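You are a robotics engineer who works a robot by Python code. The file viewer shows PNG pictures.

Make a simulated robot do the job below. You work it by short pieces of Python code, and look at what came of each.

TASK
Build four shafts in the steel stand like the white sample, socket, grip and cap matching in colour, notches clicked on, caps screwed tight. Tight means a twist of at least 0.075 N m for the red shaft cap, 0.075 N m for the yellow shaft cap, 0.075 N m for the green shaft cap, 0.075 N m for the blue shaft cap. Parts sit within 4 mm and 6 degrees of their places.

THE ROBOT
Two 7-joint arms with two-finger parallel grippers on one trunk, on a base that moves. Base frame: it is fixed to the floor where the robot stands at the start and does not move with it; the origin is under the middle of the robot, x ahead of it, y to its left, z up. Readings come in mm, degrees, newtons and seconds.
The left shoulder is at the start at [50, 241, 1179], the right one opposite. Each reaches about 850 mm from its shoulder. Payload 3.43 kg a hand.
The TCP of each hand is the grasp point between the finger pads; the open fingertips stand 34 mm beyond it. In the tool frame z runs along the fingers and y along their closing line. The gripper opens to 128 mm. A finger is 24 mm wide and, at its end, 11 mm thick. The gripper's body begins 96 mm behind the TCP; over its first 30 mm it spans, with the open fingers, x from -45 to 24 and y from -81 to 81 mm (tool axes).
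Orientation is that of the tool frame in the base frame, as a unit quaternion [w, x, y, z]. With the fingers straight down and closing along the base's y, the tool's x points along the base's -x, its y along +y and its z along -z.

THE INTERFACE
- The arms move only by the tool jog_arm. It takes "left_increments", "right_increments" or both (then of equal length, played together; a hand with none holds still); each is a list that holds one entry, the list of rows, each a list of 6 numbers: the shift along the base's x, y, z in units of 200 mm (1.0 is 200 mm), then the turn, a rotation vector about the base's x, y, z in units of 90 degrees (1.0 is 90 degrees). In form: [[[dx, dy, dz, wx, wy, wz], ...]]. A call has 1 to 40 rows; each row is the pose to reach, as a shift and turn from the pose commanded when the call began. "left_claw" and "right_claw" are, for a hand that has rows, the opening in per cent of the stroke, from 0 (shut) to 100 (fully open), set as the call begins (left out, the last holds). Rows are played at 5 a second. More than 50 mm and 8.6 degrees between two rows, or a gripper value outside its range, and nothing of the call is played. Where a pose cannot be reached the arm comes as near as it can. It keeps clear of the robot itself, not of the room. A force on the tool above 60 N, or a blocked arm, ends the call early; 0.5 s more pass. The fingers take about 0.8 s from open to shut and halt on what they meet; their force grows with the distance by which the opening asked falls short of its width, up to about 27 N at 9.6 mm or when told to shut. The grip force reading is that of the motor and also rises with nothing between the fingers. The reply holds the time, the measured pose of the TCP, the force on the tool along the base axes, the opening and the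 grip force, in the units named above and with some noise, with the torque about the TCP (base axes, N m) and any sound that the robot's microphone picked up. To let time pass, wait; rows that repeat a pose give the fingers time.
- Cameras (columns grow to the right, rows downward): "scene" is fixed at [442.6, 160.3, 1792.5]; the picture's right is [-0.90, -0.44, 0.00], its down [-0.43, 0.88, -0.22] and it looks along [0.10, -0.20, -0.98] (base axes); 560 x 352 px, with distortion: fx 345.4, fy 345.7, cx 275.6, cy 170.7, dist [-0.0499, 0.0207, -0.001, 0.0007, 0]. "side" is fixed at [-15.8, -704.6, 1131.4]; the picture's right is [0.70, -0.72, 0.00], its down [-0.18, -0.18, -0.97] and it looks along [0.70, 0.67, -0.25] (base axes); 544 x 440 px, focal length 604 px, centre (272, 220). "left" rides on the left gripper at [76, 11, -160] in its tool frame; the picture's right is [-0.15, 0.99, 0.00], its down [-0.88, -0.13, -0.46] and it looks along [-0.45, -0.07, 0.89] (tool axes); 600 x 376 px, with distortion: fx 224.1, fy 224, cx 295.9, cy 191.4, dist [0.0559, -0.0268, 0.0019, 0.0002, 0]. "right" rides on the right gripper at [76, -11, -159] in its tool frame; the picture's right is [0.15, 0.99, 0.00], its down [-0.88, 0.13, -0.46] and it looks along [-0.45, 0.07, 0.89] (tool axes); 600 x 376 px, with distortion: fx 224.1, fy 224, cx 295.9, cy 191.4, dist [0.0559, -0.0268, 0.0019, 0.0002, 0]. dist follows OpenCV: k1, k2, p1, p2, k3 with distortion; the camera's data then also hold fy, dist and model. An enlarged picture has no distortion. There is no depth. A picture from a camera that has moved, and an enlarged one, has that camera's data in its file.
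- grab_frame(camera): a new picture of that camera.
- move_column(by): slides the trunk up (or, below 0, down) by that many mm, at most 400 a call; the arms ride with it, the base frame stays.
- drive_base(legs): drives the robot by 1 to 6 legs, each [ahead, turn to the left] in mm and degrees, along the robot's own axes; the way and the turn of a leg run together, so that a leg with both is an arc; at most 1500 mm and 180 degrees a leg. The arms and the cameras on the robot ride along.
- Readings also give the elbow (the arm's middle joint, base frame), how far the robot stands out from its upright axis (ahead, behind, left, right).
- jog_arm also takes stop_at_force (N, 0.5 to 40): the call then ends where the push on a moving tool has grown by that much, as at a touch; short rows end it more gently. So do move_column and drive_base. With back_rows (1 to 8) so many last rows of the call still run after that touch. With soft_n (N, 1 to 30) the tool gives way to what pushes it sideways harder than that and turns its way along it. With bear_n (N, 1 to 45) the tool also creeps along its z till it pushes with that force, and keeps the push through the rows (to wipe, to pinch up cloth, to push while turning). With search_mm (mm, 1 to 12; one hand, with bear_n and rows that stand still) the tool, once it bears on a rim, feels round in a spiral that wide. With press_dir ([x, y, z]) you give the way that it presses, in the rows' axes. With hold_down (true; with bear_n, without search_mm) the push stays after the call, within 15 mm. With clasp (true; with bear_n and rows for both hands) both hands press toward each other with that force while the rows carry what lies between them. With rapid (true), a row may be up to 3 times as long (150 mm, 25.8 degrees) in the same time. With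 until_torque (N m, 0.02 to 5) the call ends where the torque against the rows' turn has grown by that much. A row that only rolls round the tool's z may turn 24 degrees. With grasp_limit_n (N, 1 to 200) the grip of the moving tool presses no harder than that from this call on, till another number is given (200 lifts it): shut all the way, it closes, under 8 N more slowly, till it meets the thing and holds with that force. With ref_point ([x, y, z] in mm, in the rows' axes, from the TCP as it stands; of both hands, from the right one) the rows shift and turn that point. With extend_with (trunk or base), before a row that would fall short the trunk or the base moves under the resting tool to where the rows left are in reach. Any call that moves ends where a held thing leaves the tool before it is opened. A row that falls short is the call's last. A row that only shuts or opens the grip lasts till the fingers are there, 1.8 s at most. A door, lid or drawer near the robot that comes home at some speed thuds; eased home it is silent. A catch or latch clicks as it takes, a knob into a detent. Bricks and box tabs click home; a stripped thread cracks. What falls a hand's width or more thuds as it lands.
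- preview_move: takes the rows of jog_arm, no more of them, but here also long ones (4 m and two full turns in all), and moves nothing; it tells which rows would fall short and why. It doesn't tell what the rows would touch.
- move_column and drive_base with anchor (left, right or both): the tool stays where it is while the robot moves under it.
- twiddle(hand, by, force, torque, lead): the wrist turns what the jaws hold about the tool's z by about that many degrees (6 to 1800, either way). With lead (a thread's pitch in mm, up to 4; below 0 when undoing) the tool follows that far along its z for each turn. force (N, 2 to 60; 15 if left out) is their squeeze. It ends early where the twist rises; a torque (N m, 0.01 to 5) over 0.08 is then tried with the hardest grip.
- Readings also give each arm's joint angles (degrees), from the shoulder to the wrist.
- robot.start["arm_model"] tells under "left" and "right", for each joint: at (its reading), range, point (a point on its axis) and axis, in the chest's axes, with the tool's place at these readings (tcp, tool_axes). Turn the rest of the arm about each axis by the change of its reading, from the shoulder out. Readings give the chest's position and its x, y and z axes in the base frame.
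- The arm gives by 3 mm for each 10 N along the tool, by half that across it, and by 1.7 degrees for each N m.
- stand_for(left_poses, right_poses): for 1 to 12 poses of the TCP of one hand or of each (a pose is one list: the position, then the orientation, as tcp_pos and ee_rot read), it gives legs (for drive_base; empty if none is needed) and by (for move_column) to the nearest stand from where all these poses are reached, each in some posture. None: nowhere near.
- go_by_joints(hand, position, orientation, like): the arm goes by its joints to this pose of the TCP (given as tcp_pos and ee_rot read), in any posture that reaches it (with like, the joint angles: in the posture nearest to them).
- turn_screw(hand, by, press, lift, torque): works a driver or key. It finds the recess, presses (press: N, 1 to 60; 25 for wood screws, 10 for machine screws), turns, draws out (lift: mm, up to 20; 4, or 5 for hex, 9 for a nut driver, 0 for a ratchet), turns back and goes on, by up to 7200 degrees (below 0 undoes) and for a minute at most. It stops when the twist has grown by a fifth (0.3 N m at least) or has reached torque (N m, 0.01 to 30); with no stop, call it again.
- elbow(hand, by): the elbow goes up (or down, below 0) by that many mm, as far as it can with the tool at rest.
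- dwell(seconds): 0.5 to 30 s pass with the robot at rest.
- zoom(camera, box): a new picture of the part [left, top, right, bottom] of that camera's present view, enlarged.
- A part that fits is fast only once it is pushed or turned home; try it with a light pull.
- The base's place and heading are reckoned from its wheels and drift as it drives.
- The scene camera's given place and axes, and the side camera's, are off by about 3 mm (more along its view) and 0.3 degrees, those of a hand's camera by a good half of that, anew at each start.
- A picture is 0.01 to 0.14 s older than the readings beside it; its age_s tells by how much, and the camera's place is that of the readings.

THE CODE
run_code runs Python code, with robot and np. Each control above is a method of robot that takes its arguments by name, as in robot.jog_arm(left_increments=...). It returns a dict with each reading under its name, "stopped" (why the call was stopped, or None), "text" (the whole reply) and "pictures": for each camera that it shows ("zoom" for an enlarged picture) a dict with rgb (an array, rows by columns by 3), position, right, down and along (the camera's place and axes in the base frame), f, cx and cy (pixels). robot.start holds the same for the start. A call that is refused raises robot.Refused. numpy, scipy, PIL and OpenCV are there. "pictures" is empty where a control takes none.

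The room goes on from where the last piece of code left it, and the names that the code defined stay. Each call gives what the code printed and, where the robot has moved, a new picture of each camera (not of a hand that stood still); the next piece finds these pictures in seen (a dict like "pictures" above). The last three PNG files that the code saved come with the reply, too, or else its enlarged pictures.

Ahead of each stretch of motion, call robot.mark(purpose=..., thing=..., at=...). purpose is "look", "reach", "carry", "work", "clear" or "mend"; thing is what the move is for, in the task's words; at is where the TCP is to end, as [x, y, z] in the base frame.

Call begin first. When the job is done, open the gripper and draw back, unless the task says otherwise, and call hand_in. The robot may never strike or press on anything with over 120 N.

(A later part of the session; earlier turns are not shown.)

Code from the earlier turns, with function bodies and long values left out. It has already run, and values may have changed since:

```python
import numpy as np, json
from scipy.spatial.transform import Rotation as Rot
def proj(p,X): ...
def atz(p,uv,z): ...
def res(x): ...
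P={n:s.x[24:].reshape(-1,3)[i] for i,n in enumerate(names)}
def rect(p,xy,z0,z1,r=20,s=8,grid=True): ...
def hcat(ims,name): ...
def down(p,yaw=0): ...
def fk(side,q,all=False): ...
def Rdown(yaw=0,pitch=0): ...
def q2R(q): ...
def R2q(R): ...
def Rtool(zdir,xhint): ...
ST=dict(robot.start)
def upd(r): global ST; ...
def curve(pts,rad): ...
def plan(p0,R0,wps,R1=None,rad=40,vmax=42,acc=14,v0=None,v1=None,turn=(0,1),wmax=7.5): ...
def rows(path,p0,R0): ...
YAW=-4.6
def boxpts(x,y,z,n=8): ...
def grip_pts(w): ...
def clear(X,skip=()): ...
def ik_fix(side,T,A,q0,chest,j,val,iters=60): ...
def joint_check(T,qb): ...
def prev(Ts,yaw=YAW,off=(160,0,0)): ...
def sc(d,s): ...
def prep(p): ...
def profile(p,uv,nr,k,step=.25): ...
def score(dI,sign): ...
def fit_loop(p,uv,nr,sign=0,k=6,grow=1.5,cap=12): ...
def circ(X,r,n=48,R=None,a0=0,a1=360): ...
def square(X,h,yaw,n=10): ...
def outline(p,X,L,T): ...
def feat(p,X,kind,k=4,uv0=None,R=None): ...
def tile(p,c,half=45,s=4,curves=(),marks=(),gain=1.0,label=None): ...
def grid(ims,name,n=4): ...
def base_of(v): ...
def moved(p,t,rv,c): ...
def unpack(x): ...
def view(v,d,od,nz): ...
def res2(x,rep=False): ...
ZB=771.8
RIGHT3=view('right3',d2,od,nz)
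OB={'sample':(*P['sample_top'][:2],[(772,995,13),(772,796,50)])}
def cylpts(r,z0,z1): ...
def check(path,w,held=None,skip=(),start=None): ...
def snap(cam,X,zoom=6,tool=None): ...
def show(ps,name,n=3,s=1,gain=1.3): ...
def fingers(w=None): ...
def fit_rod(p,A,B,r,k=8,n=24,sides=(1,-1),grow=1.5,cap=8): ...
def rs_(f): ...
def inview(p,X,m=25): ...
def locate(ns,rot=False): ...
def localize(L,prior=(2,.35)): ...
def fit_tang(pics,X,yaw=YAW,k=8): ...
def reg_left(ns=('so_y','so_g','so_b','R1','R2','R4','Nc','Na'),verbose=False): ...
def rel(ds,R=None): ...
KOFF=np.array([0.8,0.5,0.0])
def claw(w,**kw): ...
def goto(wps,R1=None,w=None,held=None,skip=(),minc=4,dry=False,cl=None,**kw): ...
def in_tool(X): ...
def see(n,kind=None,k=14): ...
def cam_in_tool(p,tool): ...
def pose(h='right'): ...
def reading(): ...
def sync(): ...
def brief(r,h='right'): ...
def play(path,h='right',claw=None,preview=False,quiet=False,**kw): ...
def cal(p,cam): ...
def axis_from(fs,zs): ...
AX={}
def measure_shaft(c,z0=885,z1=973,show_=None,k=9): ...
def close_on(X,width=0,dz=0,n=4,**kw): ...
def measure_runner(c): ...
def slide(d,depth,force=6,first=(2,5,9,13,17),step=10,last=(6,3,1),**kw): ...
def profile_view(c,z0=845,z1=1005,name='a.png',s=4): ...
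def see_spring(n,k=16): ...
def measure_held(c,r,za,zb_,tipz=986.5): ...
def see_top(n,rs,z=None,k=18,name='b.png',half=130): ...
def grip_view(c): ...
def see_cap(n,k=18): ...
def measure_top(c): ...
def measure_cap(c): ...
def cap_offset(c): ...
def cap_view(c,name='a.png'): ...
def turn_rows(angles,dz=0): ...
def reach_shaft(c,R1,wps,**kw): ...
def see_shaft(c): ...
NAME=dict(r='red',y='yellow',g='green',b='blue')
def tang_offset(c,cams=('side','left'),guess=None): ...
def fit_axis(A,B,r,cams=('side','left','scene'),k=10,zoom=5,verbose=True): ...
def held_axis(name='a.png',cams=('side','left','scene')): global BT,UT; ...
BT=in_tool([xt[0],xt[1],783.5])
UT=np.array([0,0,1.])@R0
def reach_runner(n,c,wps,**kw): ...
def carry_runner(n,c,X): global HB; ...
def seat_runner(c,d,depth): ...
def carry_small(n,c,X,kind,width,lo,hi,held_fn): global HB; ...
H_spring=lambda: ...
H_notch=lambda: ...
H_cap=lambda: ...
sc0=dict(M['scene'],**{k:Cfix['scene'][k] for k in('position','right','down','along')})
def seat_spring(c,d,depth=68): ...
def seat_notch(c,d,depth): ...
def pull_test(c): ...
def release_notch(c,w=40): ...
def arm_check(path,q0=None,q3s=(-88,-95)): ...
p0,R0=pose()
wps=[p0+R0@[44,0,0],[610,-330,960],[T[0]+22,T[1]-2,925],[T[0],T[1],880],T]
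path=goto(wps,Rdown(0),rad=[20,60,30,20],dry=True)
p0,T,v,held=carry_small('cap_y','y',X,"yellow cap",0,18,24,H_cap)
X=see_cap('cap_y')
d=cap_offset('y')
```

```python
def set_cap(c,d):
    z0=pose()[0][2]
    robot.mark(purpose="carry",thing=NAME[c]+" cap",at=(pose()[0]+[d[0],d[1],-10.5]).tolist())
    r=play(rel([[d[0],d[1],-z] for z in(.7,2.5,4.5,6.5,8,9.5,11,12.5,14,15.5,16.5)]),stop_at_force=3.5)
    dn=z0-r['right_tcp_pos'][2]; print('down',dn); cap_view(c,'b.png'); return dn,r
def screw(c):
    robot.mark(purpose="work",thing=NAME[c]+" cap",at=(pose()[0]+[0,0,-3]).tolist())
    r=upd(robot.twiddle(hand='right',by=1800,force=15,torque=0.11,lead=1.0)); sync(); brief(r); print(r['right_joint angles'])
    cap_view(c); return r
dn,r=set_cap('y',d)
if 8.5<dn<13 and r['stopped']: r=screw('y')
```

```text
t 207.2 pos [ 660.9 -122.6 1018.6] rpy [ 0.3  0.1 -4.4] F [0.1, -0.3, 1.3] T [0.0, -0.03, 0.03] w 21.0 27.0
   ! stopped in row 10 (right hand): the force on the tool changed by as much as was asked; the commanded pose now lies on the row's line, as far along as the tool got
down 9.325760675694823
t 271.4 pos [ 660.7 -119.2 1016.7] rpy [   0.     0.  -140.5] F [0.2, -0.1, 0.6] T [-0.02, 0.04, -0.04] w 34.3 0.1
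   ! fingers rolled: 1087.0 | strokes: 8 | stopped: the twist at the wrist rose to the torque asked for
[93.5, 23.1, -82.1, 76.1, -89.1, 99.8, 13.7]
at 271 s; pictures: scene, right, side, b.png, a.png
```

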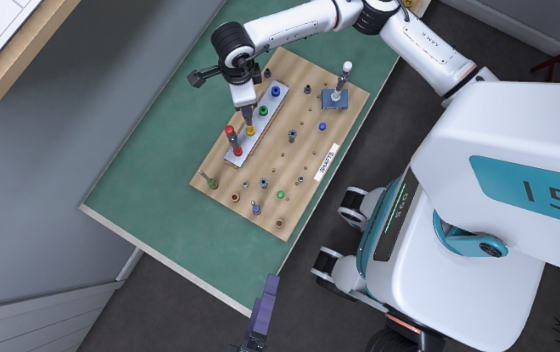

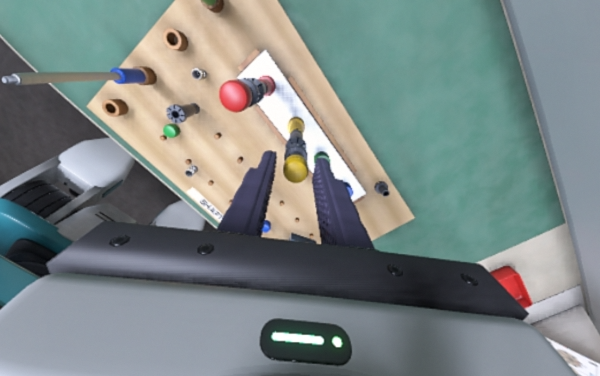

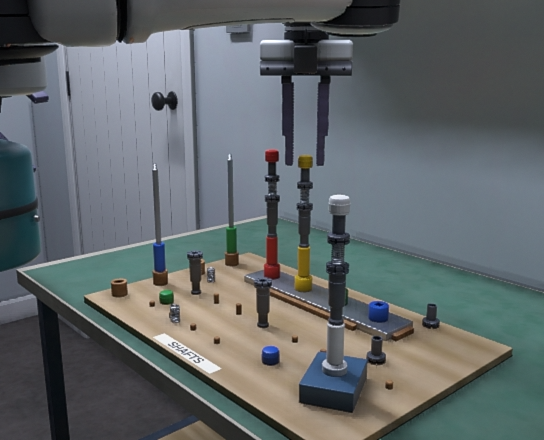

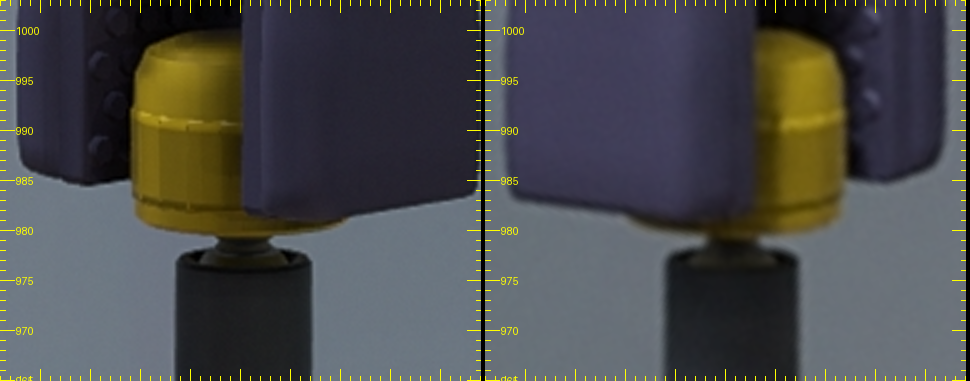

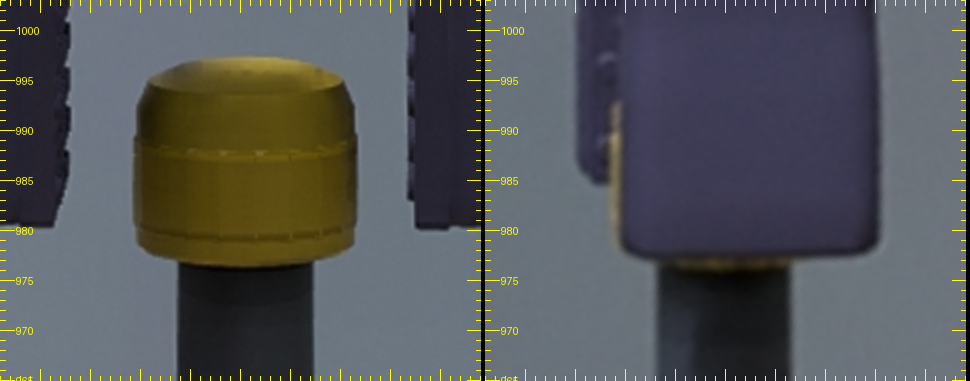

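```python
OB['built_y']=(*P['so_y'][:2],[(772,997,12.4)])
p0,R0=pose(); Rg=Rdown(YAW,8); G0=np.array([*P['t_g'][:2],923.]); T=G0+Rg@[0,0,10]-KOFF; print(T,Rg[:,2])
wps=[p0+[0,0,44],[640,0,1058],[640,T[1]+4,1000],[648,T[1]+3,925],T]
path=goto(wps,Rg,w=44,rad=[20,40,40,22],turn=(.06,.62),dry=True); print(arm_check(path))
```

```text
[688.89383268  74.21994286 913.09731931] [ 0.13872481 -0.01116153 -0.99026807]
rows 26 clear [('built_y', (7.2, 0)), ('shaft_g', (16.6, 24)), ('built_r', (28.5, 9))]
every row is in reach
[(107, 'built_r', 'fore', 25, [85.0, -11.0, -88.0, 46.0, -102.0, 85.0, -118.0]), (108, 'shaft_g', 'fore', 25, [89.0, -11.0, -95.0, 46.0, -95.0, 82.0, -117.0])]
at 271 s; pictures: scene, side
```

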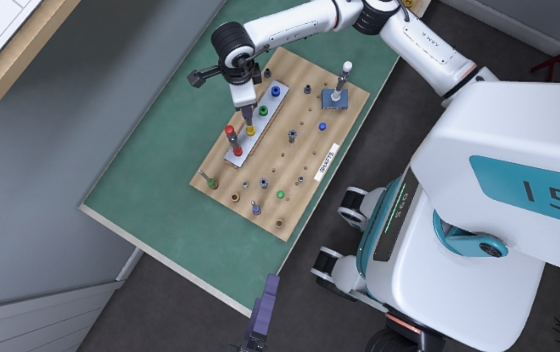

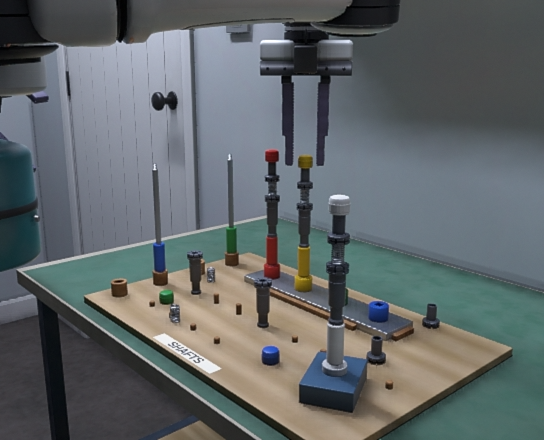

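```python
reach_shaft('g',Rg,wps,w=44,cl=44,rad=[20,40,40,22],turn=(.06,.62))
X=see_shaft('g')
xy=P['t_g'][:2]; a=snap('right',[*xy,900],3); f=fit_rod(a,[*xy,870],[*xy,955],4.7,k=14); print(rs_(f))
for z,o in((870,f['oA']),(955,f['oB'])): print(z,in_tool(np.r_[xy,z]+f['n']*o).round(2))
```

```text
rows 26 clear [('built_y', (7.2, 0)), ('shaft_g', (16.6, 24)), ('built_r', (28.5, 9))]
t 277.0 pos [688.4  72.5 911. ] rpy [-0.  -7.8 -4.9] F [-0.4, 0.3, -0.7] T [-0.03, 0.0, -0.01] w 44.1 0.0
   aim [688.9  74.2 913.1] q [87.2, -10.7, -92.4, 46.3, -97.7, 83.1, -117.6] elbow [477.4, -163.8, 1163.0] chest z 1178.8
   n [-0.02  1.    0.  ] oA 1.19 oB 1.31 grow -0.00 q 10.2
   grip top [686.63  76.05 841.5 ] in tool [12.04  2.26 69.87] q 10.1
n [-0.02  1.    0.  ] oA 1.20 oB 1.32 grow -0.00 q 10.3
870 [ 6.48  2.37 41.87]
955 [ -5.24   2.48 -42.32]
at 277 s; pictures: scene, right, side, b.png
```

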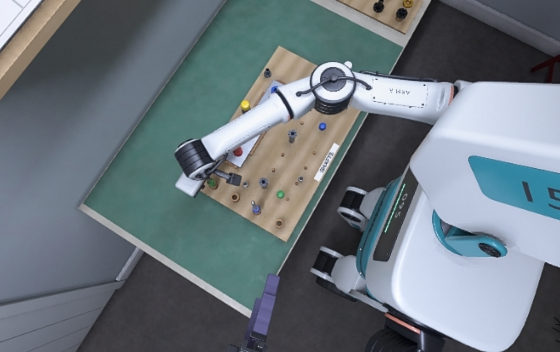

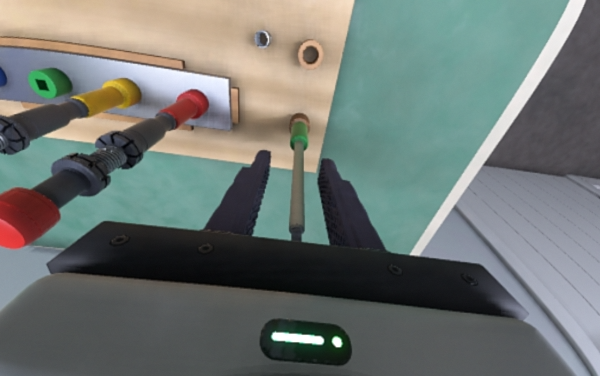

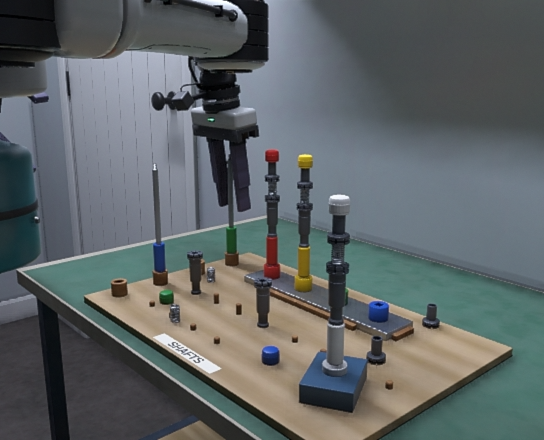

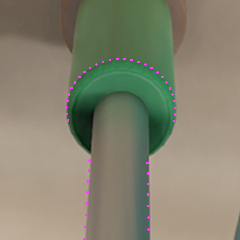

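```python
def take_shaft(c,dx,dy,lift=45):
    global BT,UT
    p0,R0=pose(); q=p0+np.array([dx,0,0])+R0[:,1]*dy
    r=play([(q,R0)]*2,claw=17)
    xy=P['t_'+c][:2]; a=snap('right',[*xy,900],3); f=fit_rod(a,[*xy,858],[*xy,872],4.7,k=14); e=in_tool(np.r_[xy,865]+f['n']*(f['oA']+f['oB'])/2)[1]; print('  rest y %.2f'%e,rs_(f))
    p0,R0=pose(); r=play([(p0+R0[:,1]*np.clip(e,-1,1),R0)]*3,claw=0); assert 6<r['right_gripper_width']<11
    p0,R0=pose(); BT=in_tool([*xy,ZB]); BT[1]=0; UT=np.array([0,0,1.])@R0
    robot.mark(purpose="carry",thing=NAME[c]+" shaft",at=(p0+[0,0,lift]).tolist())
    r=play(rel([[0,0,z] for z in(2,6,11,16,21,26,31,37,lift)]),stop_at_force=8)
    pt,Rt=pose(); Bt=pt+Rt@BT
    hcat([rect(snap(cam,Bt+[0,0,35]),Bt[:2],Bt[2]-25,Bt[2]+80,16,5) for cam in('side','left')],'a.png'); print('  bottom should be',Bt.round(1)); return Bt
Bt=take_shaft('g',-1,2.4)
```

```text
t 277.8 pos [688.3  74.1 911.7] rpy [-0.1 -7.8 -4.6] F [0.4, 0.8, 0.4] T [0.0, -0.01, 0.0] w 17.3 0.0
  rest y 0.31 n [-0.01  1.    0.  ] oA 0.75 oB 0.77 grow -0.00 q 10.8
t 279.0 pos [688.6  74.5 912.3] rpy [-0.1 -7.9 -4.6] F [0.3, 0.0, 1.1] T [-0.04, 0.0, 0.0] w 8.6 26.8
t 281.4 pos [689.2  76.7 957.6] rpy [-0.1 -7.8 -4.6] F [-0.1, -0.6, -1.1] T [-0.02, -0.04, -0.02] w 8.6 27.8
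  bottom should be [688.6  75.5 816.9]
at 281 s; pictures: scene, right, side, a.png
```

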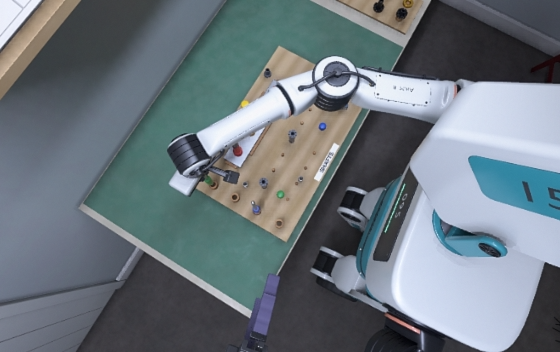

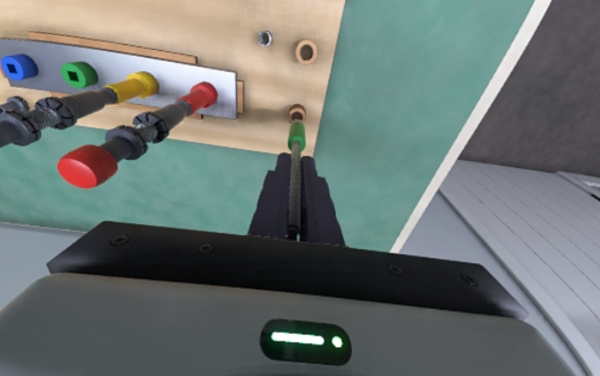

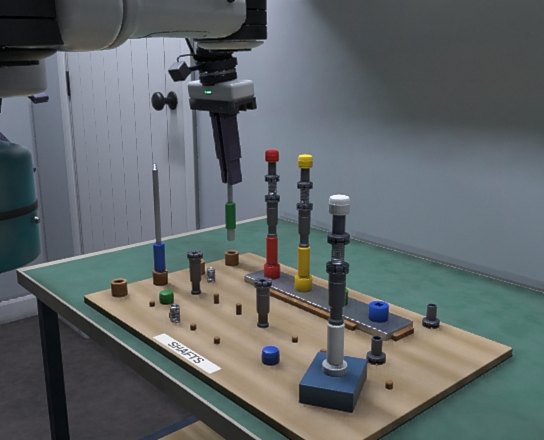

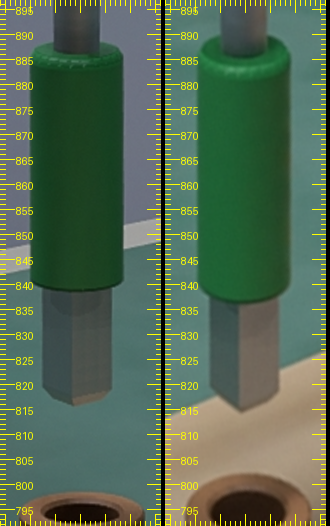

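```python
def carry_shaft(c,Bt,via,cams=('side','left'),**kw):
    global BT
    pics=[snap(cam,Bt) for cam in cams]
    xt,e,pts=fit_tang(pics,Bt,k=10); print('  tang',xt.round(2),e); assert np.abs(e).max()<1
    p0,R0=pose(); BT=in_tool([xt[0],xt[1],Bt[2]+.5])
    R1=Rot.from_euler('z',YAW-xt[2],degrees=True).as_matrix()@R0
    T=np.array([*P['so_'+c][:2],811.3])-R1@BT
    held=np.vstack([BT+UT*s_+circ([0,0,0],7 if s_<24 else 9.4,10)[0] for s_ in np.arange(0,72,6)])
    del OB['shaft_'+c]
    robot.mark(purpose="carry",thing=NAME[c]+" shaft",at=T.tolist())
    return goto(via(p0,T),R1,held=held,**kw)
carry_shaft('g',Bt,lambda p0,T:[[612,5,968],[606,-165,968],T+[-8,4,12],T],rad=[50,35,10],vmax=32,acc=9)
pt,Rt=pose(); Xt=pt+Rt@BT
show([snap(cam,Xt) for cam in('side','left','scene','right')],'a.png',n=2)
```

```text
tang [688.18  76.04  -5.56] [ 0.1  0.1 -0.2  0.2 -0.1 -0.1]
rows 15 clear [('so_g', (5.3, 14)), ('holder_g', (21.7, 0)), ('built_y', (24.2, 9)), ('built_r', (27.5, 5))]
t 284.9 pos [ 656.5 -195.6  952.2] rpy [-0.1 -7.9 -3.3] F [0.2, 0.2, -0.9] T [0.04, 0.02, -0.01] w 8.6 26.8
   aim [ 656.4 -196.1  951.2] q [90.6, 39.2, -89.6, 92.7, -96.1, 86.5, -123.0] elbow [431.0, -423.7, 1179.9] chest z 1178.8
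at 285 s; pictures: scene, right, side, a.png
```

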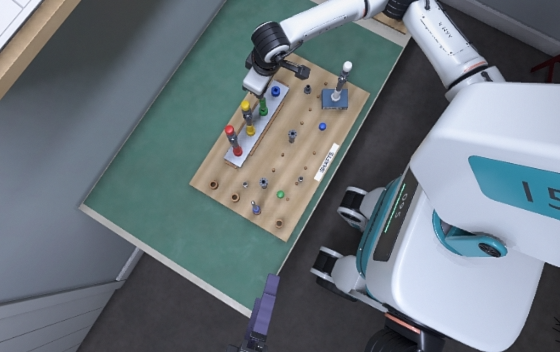

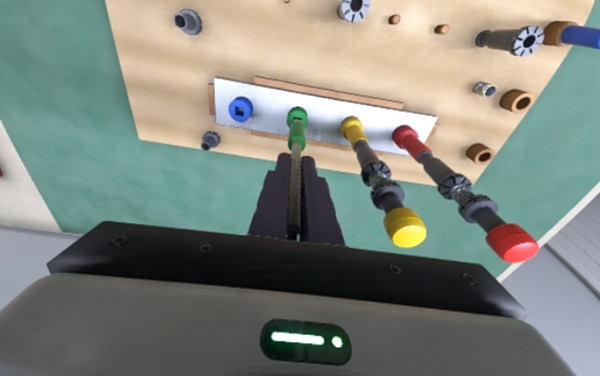

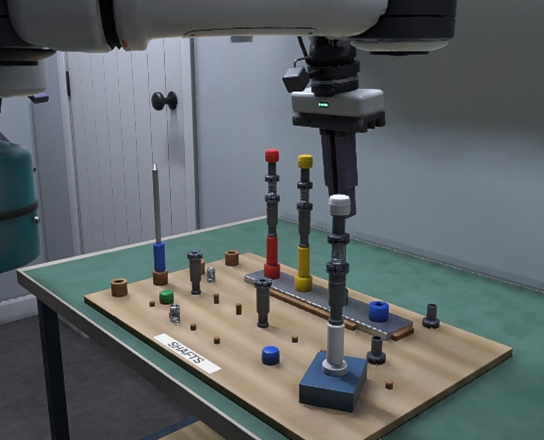

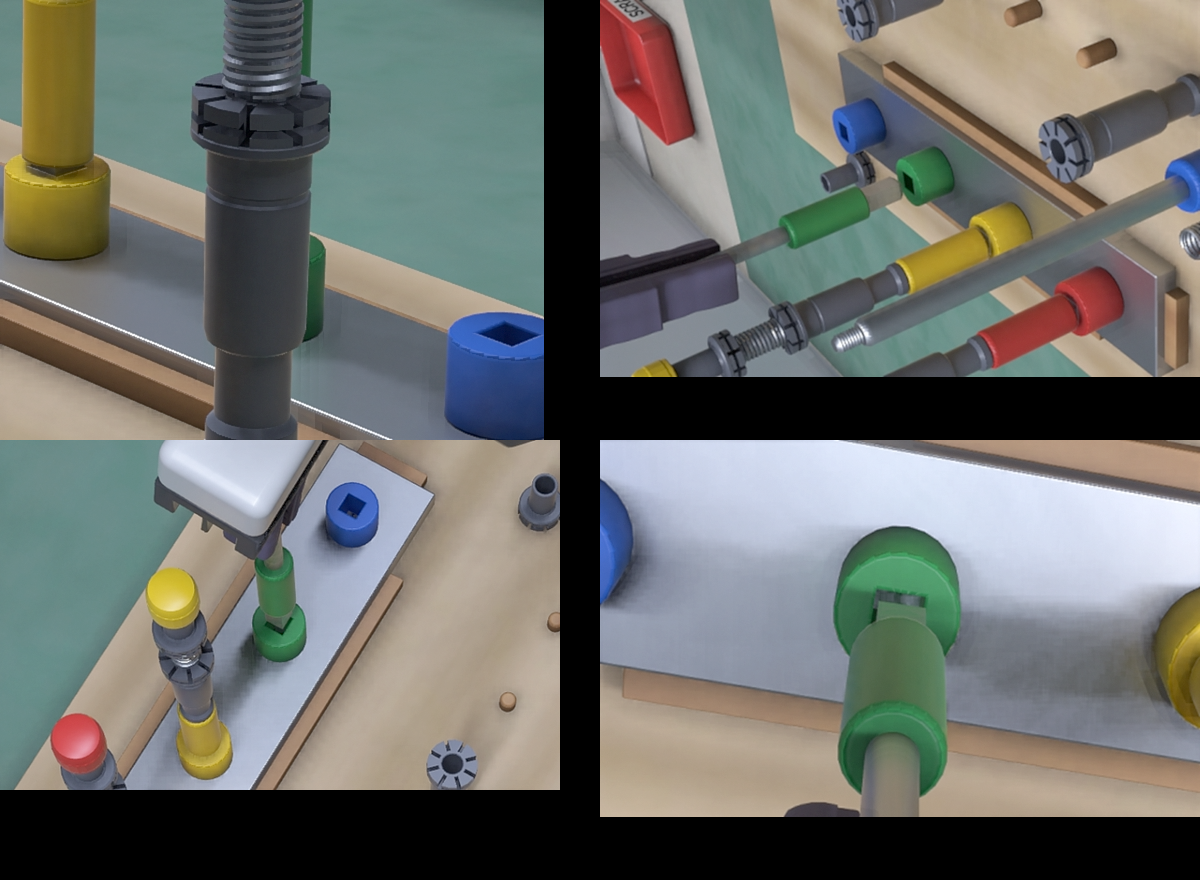

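```python
xy=P['so_g'][:2]; zb=Xt[2]; ims=[]; fs=[]
for cam in('left','scene','right'):
    p=snap(cam,Xt+[0,0,15]); g=fit_rod(p,[*xy,zb+28],[*xy,zb+66],9.3,k=12 if cam=='right' else 7); s_=fit_rod(p,[*xy,787],[*xy,803],13.75,k=12 if cam=='right' else 5)
    so=(s_['oA']+s_['oB'])/2; o=g['oA']-(g['oB']-g['oA'])*28/38*.5
    print(cam,rs_(g),'| socket',rs_(s_),'-> tang-socket along n %.2f'%(o-so)); fs.append((g['n'][:2],o-so))
    ims.append(tile(p,proj(p,Xt+[0,0,15]),*((150,1) if cam=='right' else (75,2)),[proj(p,g['edges']),proj(p,s_['edges'])],gain=1.3))
N=np.array([f[0] for f in fs]); d=-np.linalg.lstsq(N,np.array([f[1] for f in fs]),rcond=None)[0]; print('d',d.round(2))
p=snap('right',Xt); ims.append(tile(p,proj(p,P['so_g']),50,3,gain=1.3))
p=snap('left',Xt); ims.append(rect(p,xy,795,840,16,6))
hcat(ims,'a.png')
```

```text
left n [ 0.87  0.49 -0.  ] oA -0.22 oB -0.15 grow -0.09 q 10.0 | socket n [ 0.87  0.49 -0.  ] oA 0.08 oB -0.05 grow -0.24 q 8.3 -> tang-socket along n -0.26
scene n [ 0.86  0.52 -0.  ] oA -0.32 oB -0.29 grow -0.01 q 10.3 | socket n [ 0.86  0.52 -0.  ] oA 0.12 oB -0.10 grow 0.17 q 10.2 -> tang-socket along n -0.34
right n [-0.03  1.    0.  ] oA -0.40 oB -0.24 grow 0.15 q 8.4 | socket n [-0.03  1.    0.  ] oA -1.00 oB -1.01 grow 0.25 q 10.0 -> tang-socket along n 0.55
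d [ 0.65 -0.53]
at 285 s; pictures: a.png
```

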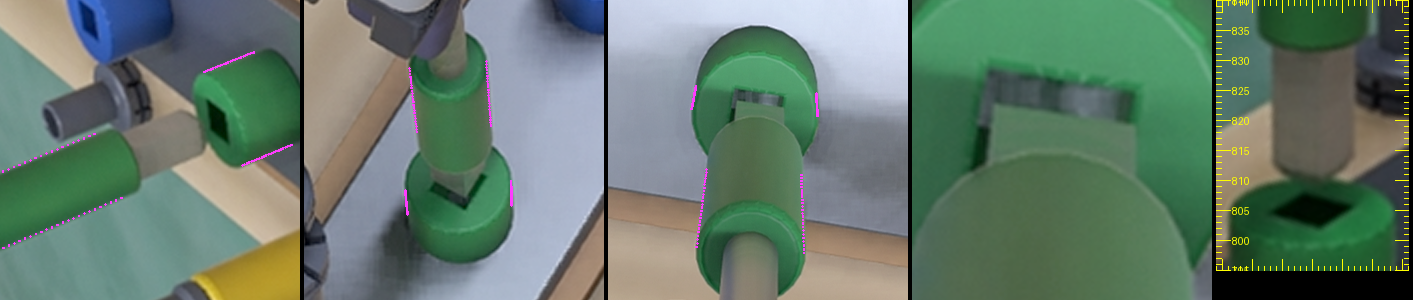

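```python
def seat_shaft(c,d,depth):
    z0=pose()[0][2]
    robot.mark(purpose="carry",thing=NAME[c]+" shaft",at=(pose()[0]+[d[0],d[1],-depth]).tolist())
    r=play(rel([[d[0],d[1],-z] for z in(1.5,4,7,10,14,18,22,depth-3,depth-1,depth+.9)]),stop_at_force=6)
    dn=z0-r['right_tcp_pos'][2]; print('down',dn); assert dn>depth-3
    OB['built_'+c]=(*P['so_'+c][:2],[(772,987,4.7),(772,855,10)])
    robot.mark(purpose="clear",thing=NAME[c]+" shaft",at=pose()[0].tolist())
    claw(42)
seat_shaft('g',d,28.4)
p0,R0=pose()
X=reach_runner('R4','g',lambda T:[[p0[0]-42,p0[1]+5,p0[2]],[T[0],T[1],922],T],rad=[20,35],vmax=35,turn=(.15,.7))
xy=P['so_g'][:2]; ims=[rect(snap('left',[*xy,835]),xy,795,865,16,6),rect(snap('left',[*xy,960]),xy,930,1000,16,6),rect(snap('side',[*xy,960]),xy,930,1000,16,6)]; hcat(ims,'a.png')
```

```text
t 287.1 pos [ 657.7 -196.3  923.7] rpy [ 0.1 -7.9 -3.6] F [-0.4, 0.9, 3.6] T [0.07, 0.09, -0.03] w 8.6 26.4
down 27.843651439195355
t 288.5 pos [ 657.6 -196.2  923.6] rpy [ 0.  -7.9 -3.6] F [0.3, -0.4, -0.1] T [0.03, -0.01, 0.02] w 41.4 0.0
rows 8 clear [('R4', (7.7, 6)), ('built_g', (15.5, 1)), ('built_y', (25.9, 2))]
t 290.6 pos [ 536.9 -154.4  857.6] rpy [ 0.  -0.1 -4.7] F [0.5, -0.2, -0.6] T [0.01, -0.02, 0.0] w 41.4 0.1
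   aim [ 538.3 -154.1  859.5] q [80.1, 40.6, -93.9, 110.5, -100.9, 83.0, -104.6] elbow [420.2, -427.5, 1133.5] chest z 1178.8
  R4 seen [ 538.63 -153.36  839.85] in tool [-0.73  0.88 18.98] grow px 0.4 q 6.2
at 291 s; pictures: scene, right, side, b.png, a.png
```

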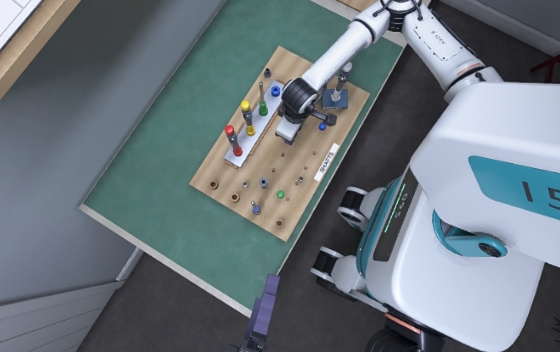

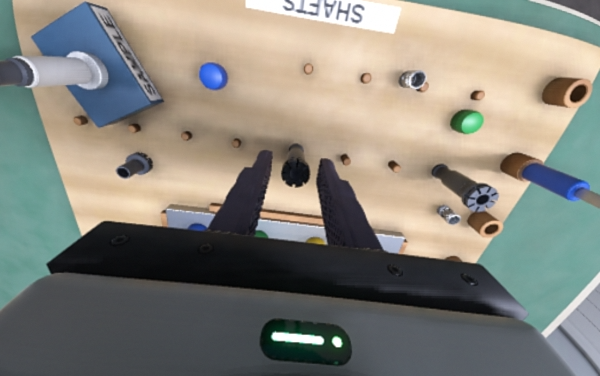

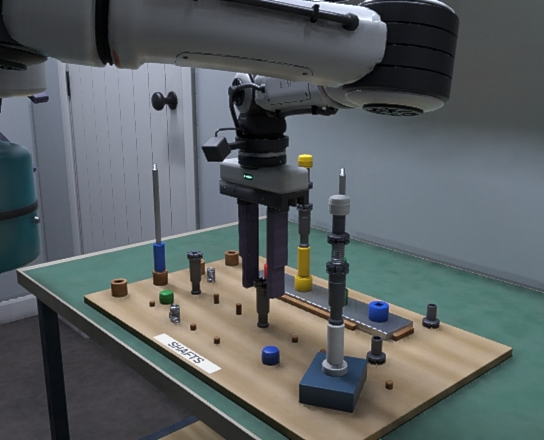

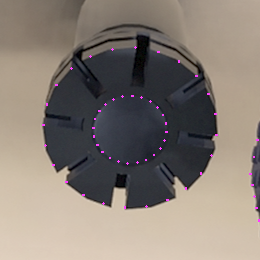

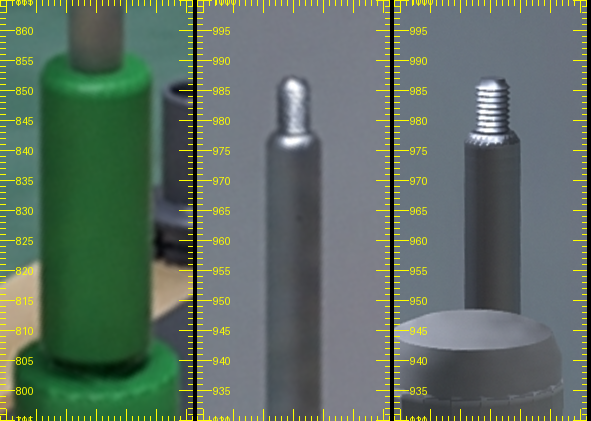

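```python
def measure_tip(c,z0=951,z1=974):
    xy=P['so_'+c][:2]; fs=[]
    for cam in('side','left'):
        p=snap(cam,[*xy,965]); f=fit_rod(p,[*xy,z0],[*xy,z1],4.7,k=12 if cam=='side' else 7); print('  ',cam,rs_(f)); o=(f['oA']+f['oB'])/2; fs.append(dict(f,oA=o,oB=o))
    X=axis_from(fs,[963])[0]; e=X[:2]-xy; AX[c]=np.array([[*xy,795],[*(xy+e*191.5/168),986.5]]); print('  tip',AX[c][1].round(2),e.round(2)); return AX[c]
measure_tip('g')
p0,T,v,held=carry_runner('R4','g',X); OB['pegR4']=(*P['R4'][:2],[(772,792,4.5)])
goto([[p0[0],p0[1],965],T-62*v+[0,0,16],T-8*v+[0,0,10],T],Rdown(YAW),held=held,rad=[55,40,10],minc=3.5,v0=6,skip=('pegR4',))
ra=measure_runner('g')
```

```text
side n [-0.6  0.8  0. ] oA -0.34 oB -0.34 grow -0.05 q 9.6
   left n [ 0.87  0.49 -0.  ] oA -0.02 oB -0.00 grow -0.12 q 9.5
  tip [ 656.21 -196.14  986.5 ] [ 0.16 -0.31]
t 291.4 pos [ 538.6 -151.9  858.3] rpy [-0.1 -0.1 -4.7] F [-0.3, -0.3, 0.9] T [0.0, -0.01, -0.02] w 23.3 26.7
rows 13 clear [('built_g', (4.9, 12)), ('pegR3', (40.6, 0)), ('built_y', (65.1, 8))]
t 294.5 pos [ 654.9 -195.6 1076.6] rpy [-0.1 -0.2 -4.7] F [0.1, 0.7, 0.2] T [0.0, 0.0, 0.04] w 23.3 27.3
   aim [ 655.  -196.3 1077.3] q [103.3, 33.1, -86.2, 78.4, -81.3, 103.0, -128.8] elbow [439.8, -393.1, 1245.7] chest z 1180.7
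   side n [-0.6  0.8  0. ] oA -0.38 oB -0.37 grow 0.07 q 10.3 | n [-0.6  0.8  0. ] oA -0.34 oB -0.26 grow -0.04 q 10.1
   left n [ 0.87  0.49 -0.  ] oA -0.71 oB -0.66 grow -0.02 q 10.4 | n [ 0.87  0.49 -0.  ] oA -1.70 oB 2.37 grow 0.55 q 3.2
  runner bottom [ 654.66 -197.22  990.24] crown [ 656.85 -195.3  1054.24] tip-bottom [ 1.55  1.08 -3.74]
at 294 s; pictures: scene, right, side, a.png
```

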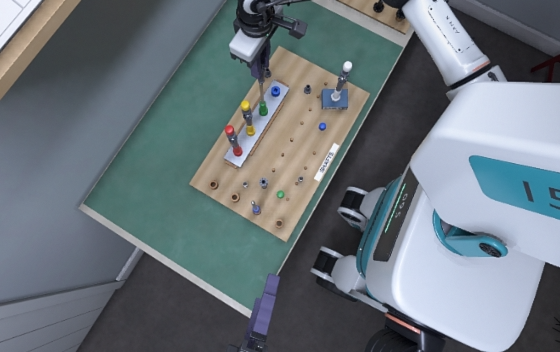

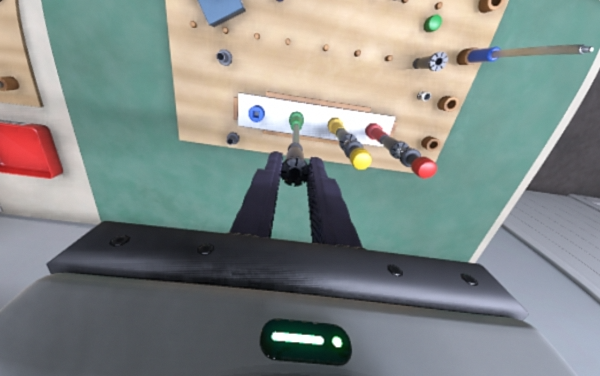

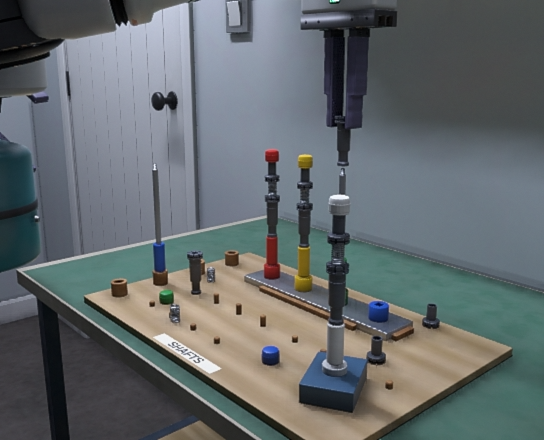

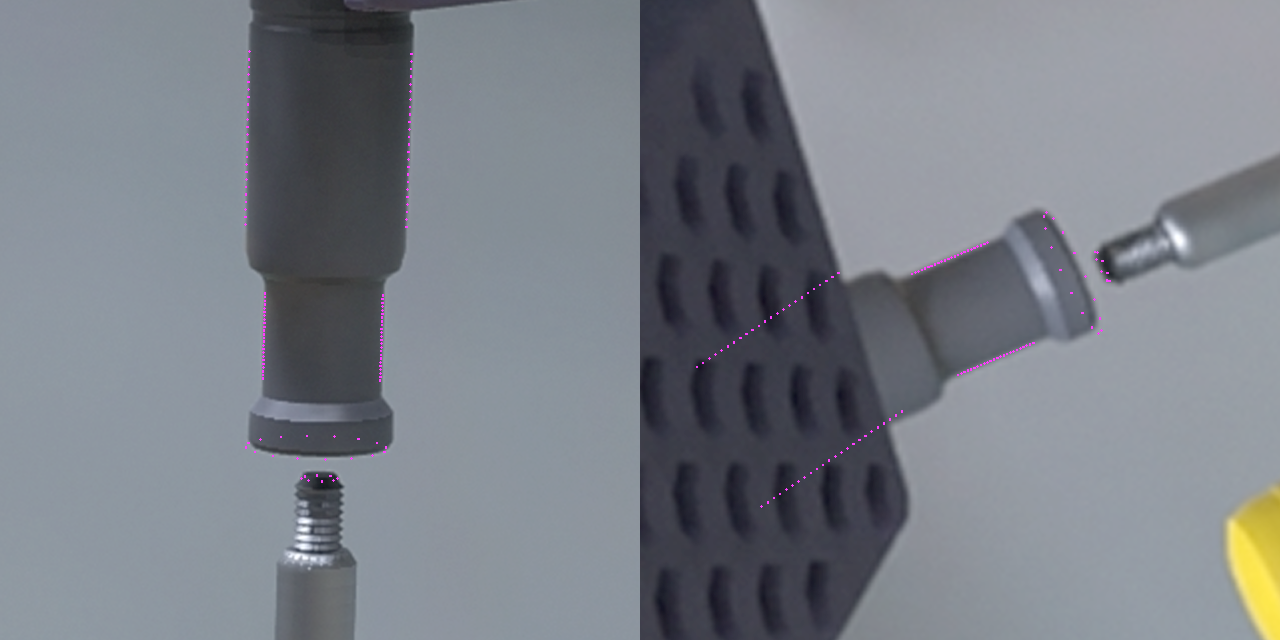

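```python
d=measure_held('g',6.8,8,18)
assert np.linalg.norm(d)<2
seat_runner('g',d,135.8)
p0,R0=pose(); T=np.array([*P['Snear'][:2],816.8])-KOFF
robot.mark(purpose="reach",thing="spring for the green shaft",at=T.tolist())
goto([p0+R0@[55,0,0],[T[0],T[1],905],T],Rdown(YAW),rad=[24,40],vmax=40,minc=2.5)
X=see_spring('Snear')
measure_tip('g')
hcat([rect(snap('left',[*P['so_g'][:2],920]),P['so_g'][:2],845,1000,16,3)],'b.png')
```

```text
side n [-0.6  0.8  0. ] oA -0.38 oB -0.37 grow 0.06 q 10.3
   left n [ 0.87  0.49 -0.  ] oA -0.84 oB -0.77 grow -0.02 q 10.4
  bottom [ 655.01 -196.91  990.24] shaft [ 656.17 -196.13  975.  ] shaft-bottom [1.17 0.78]
t 300.9 pos [ 656.6 -194.8  940.8] rpy [ 0.  -0.1 -4.7] F [0.1, -1.1, 0.7] T [0.01, 0.05, 0.0] w 23.3 26.7
down 136.28626459966517
t 301.7 pos [ 656.5 -194.7  940.7] rpy [-0.1 -0.1 -4.7] F [1.2, -0.5, -0.7] T [-0.01, 0.01, 0.01] w 38.5 0.1
rows 12 clear [('pegn2', (2.3, 11)), ('built_g', (6.1, 0)), ('Snear', (11.7, 10)), ('built_y', (37.7, 3))]
Traceback (most recent call last):
  File "code82", line 7, in <module>
    goto([p0+R0@[55,0,0],[T[0],T[1],905],T],Rdown(YAW),rad=[24,40],vmax=40,minc=2.5)
    ~~~~^^^^^^^^^^^^^^^^^^^^^^^^^^^^^^^^^^^^^^^^^^^^^^^^^^^^^^^^^^^^^^^^^^^^^^^^^^^^
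  File "code39", line 9, in goto
    assert not ck or ck[0][1][0]>=minc,'too close'
           ^^^^^^^^^^^^^^^^^^^^^^^^^^^
AssertionError: too close
at 302 s; pictures: scene, right, side, a.png
```

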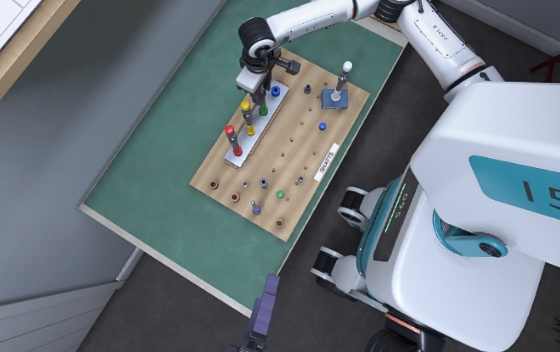

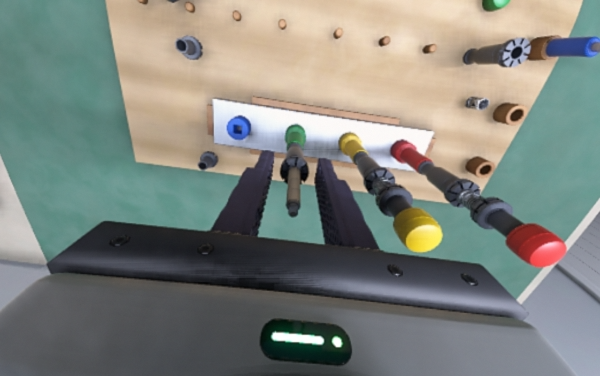

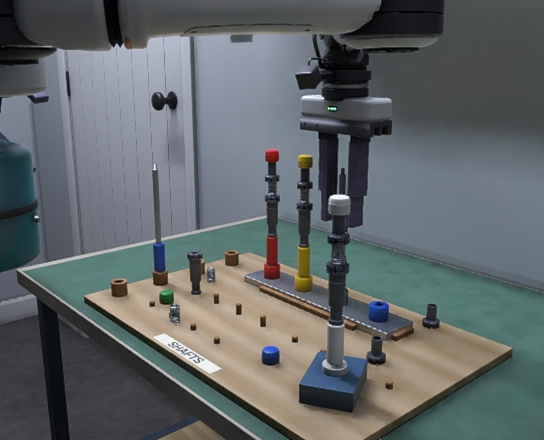

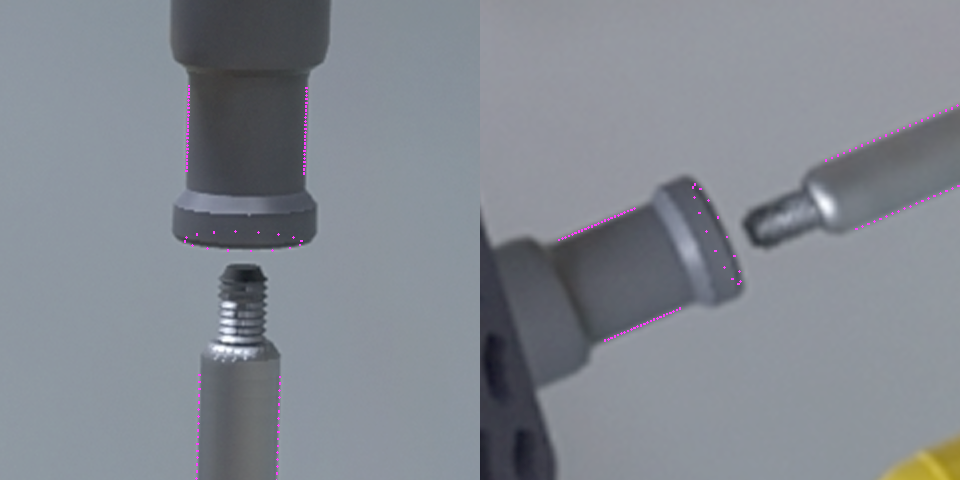

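```python
p0,R0=pose(); T=np.array([*P['Snear'][:2],818.6])-KOFF
robot.mark(purpose="reach",thing="spring for the green shaft",at=T.tolist())
goto([p0+R0@[55,0,0],[T[0],T[1],905],T],Rdown(YAW),rad=[24,40],vmax=40,minc=3.5)
X=see_spring('Snear')
measure_tip('g')
hcat([rect(snap('left',[*P['so_g'][:2],920]),P['so_g'][:2],845,1000,16,3)],'b.png')
```

```text
rows 12 clear [('pegn2', (4.1, 11)), ('built_g', (6.1, 0)), ('Snear', (11.7, 10)), ('built_y', (37.6, 3))]
t 304.5 pos [463.  -53.7 819. ] rpy [ 0.  -0.1 -4.7] F [1.1, -0.3, -0.2] T [0.03, 0.03, 0.02] w 38.5 0.2
   aim [462.  -53.8 818.6] q [79.0, 23.5, -102.6, 114.6, -106.7, 79.1, -81.6] elbow [462.3, -348.7, 1115.4] chest z 1176.6
   n [-0.04  1.    0.  ] oA 0.33 oB 0.32 grow 0.34 q 10.8
  Snear seen [461.71 -52.99 795.3 ] in tool [ 0.71  0.74 23.44] q 12.2
   side n [-0.6  0.8  0. ] oA -0.31 oB -0.31 grow -0.05 q 9.5
   left n [ 0.87  0.49 -0.  ] oA -0.09 oB -0.07 grow -0.12 q 9.5
  tip [ 656.13 -196.16  986.5 ] [ 0.09 -0.32]
at 305 s; pictures: scene, right, side, a.png, b.png
```

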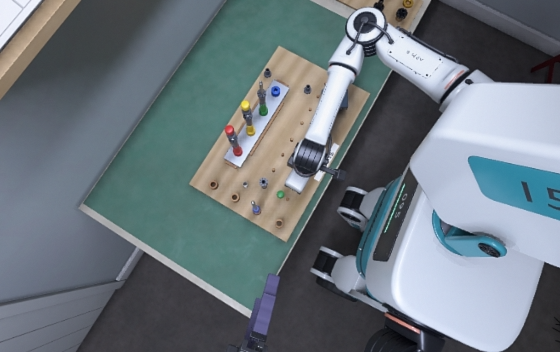

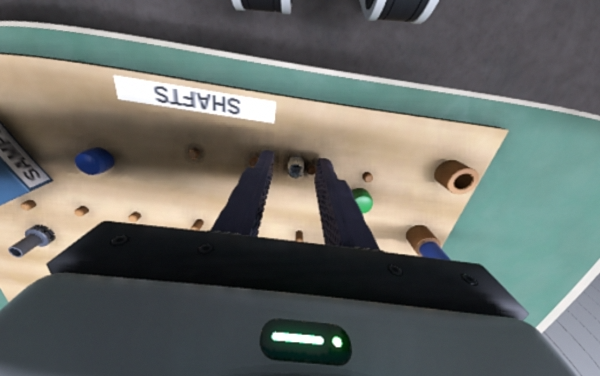

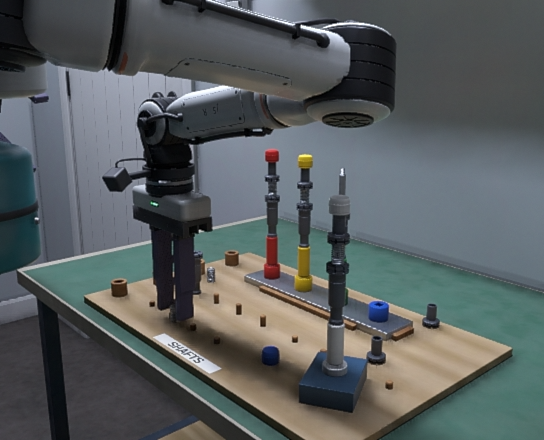

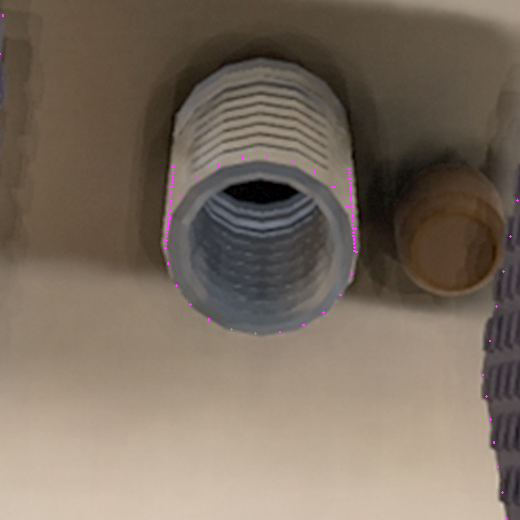

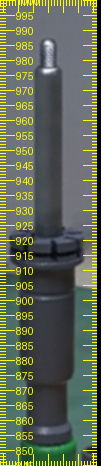

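```python
p0,T,v,held=carry_small('Snear','g',X,"spring for the green shaft",8,10,16,H_spring)
goto([[p0[0],p0[1],900],T-66*v+[0,0,16],T-8*v+[0,0,11],T],Rdown(YAW),held=held,rad=[50,40,10],minc=3.0,v0=8)
d=measure_held('g',6.85,1,7)
```

```text
t 306.0 pos [461.  -54.  819.6] rpy [ 0.  -0.1 -4.7] F [0.0, -0.3, -0.4] T [0.01, 0.03, 0.03] w 13.6 16.1
rows 14 clear [('built_g', (3.7, 13)), ('pegn2', (5.8, 0)), ('built_y', (36.8, 10)), ('R1', (82.8, 4))]
t 309.3 pos [ 654.  -196.  1036.8] rpy [-0.1  0.2 -4.6] F [0.1, 0.0, 0.1] T [0.01, 0.01, 0.03] w 13.6 15.2
   aim [ 654.9 -196.2 1037.7] q [98.5, 34.3, -86.0, 81.0, -84.3, 100.0, -128.0] elbow [440.7, -401.5, 1220.0] chest z 1178.8
   side n [-0.61  0.8   0.  ] oA -0.91 oB -0.79 grow -0.11 q 9.2
   left n [ 0.87  0.49 -0.  ] oA -0.24 oB -0.26 grow -0.23 q 9.9
  bottom [ 655.33 -197.    990.17] shaft [ 656.12 -196.11  975.  ] shaft-bottom [0.79 0.9 ]
at 309 s; pictures: scene, right, side, a.png
```

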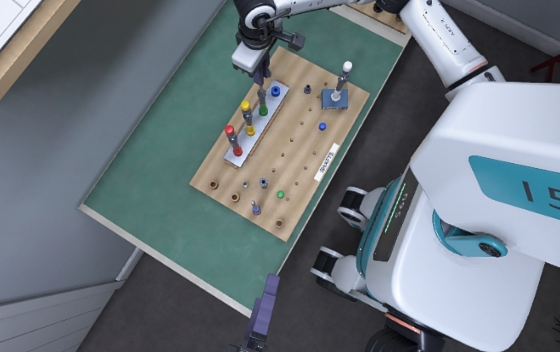

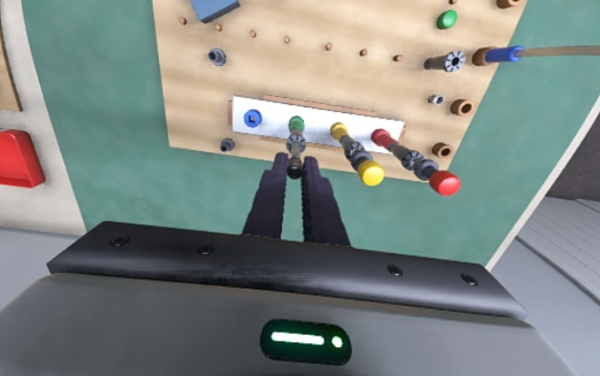

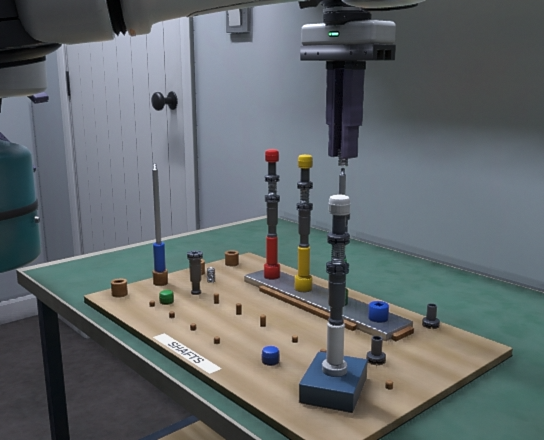

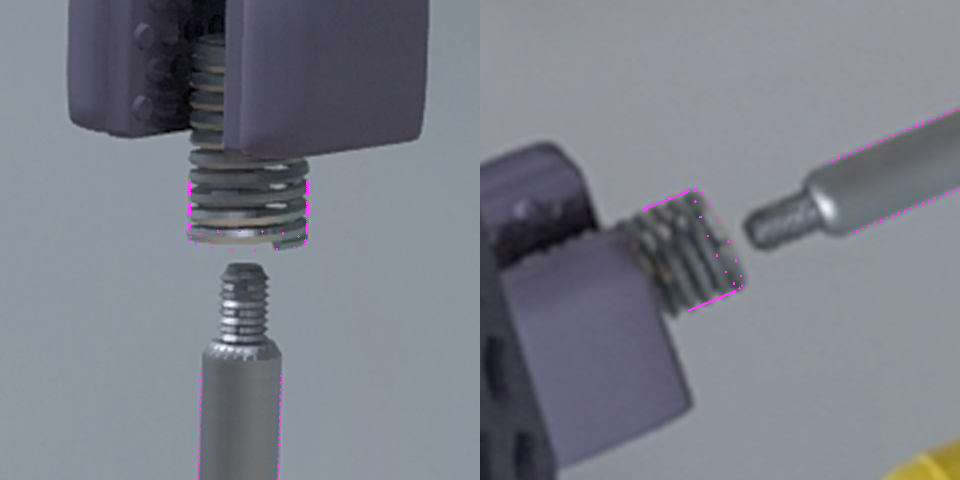

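```python
seat_spring('g',d,67.8); claw(32)
p0,R0=pose(); T=np.array([*P['Na'][:2],818.0])-KOFF
robot.mark(purpose="reach",thing="notch for the green shaft",at=T.tolist())
goto([p0+R0@[-42,0,0],[T[0],T[1],895],T],Rdown(-18),rad=[16,40],vmax=38,turn=(.25,.7),minc=3)
X=see_top('Na',(5.1,6.7))
hcat([rect(snap('left',[*P['so_g'][:2],950]),P['so_g'][:2],900,1000,16,3)],'a.png')
```

```text
t 313.0 pos [ 654.6 -194.4  969.8] rpy [-0.   0.2 -4.6] F [1.0, -0.6, 0.3] T [0.0, -0.01, -0.01] w 13.6 15.7
down 67.61144805835033
t 313.8 pos [ 654.6 -194.5  969.7] rpy [-0.1  0.2 -4.6] F [-0.5, -0.6, 0.3] T [0.0, 0.0, 0.01] w 32.3 0.1
rows 10 clear [('Na', (4.6, 9)), ('built_g', (8.3, 0))]
t 316.2 pos [ 703.7 -324.3  817.4] rpy [ -0.    0.1 -17.9] F [0.3, -0.2, -0.2] T [-0.01, 0.0, 0.0] w 32.3 0.0
   aim [ 703.1 -322.6  818. ] q [77.5, 37.8, -92.1, 59.5, -93.6, 76.8, -139.7] elbow [428.6, -413.5, 1123.3] chest z 1179.9
  Na seen [ 702.12 -321.43  802.81] in tool [ 1.67  1.34 14.98] grow px 0.8 q 5.1
at 316 s; pictures: scene, right, side, b.png, a.png
```

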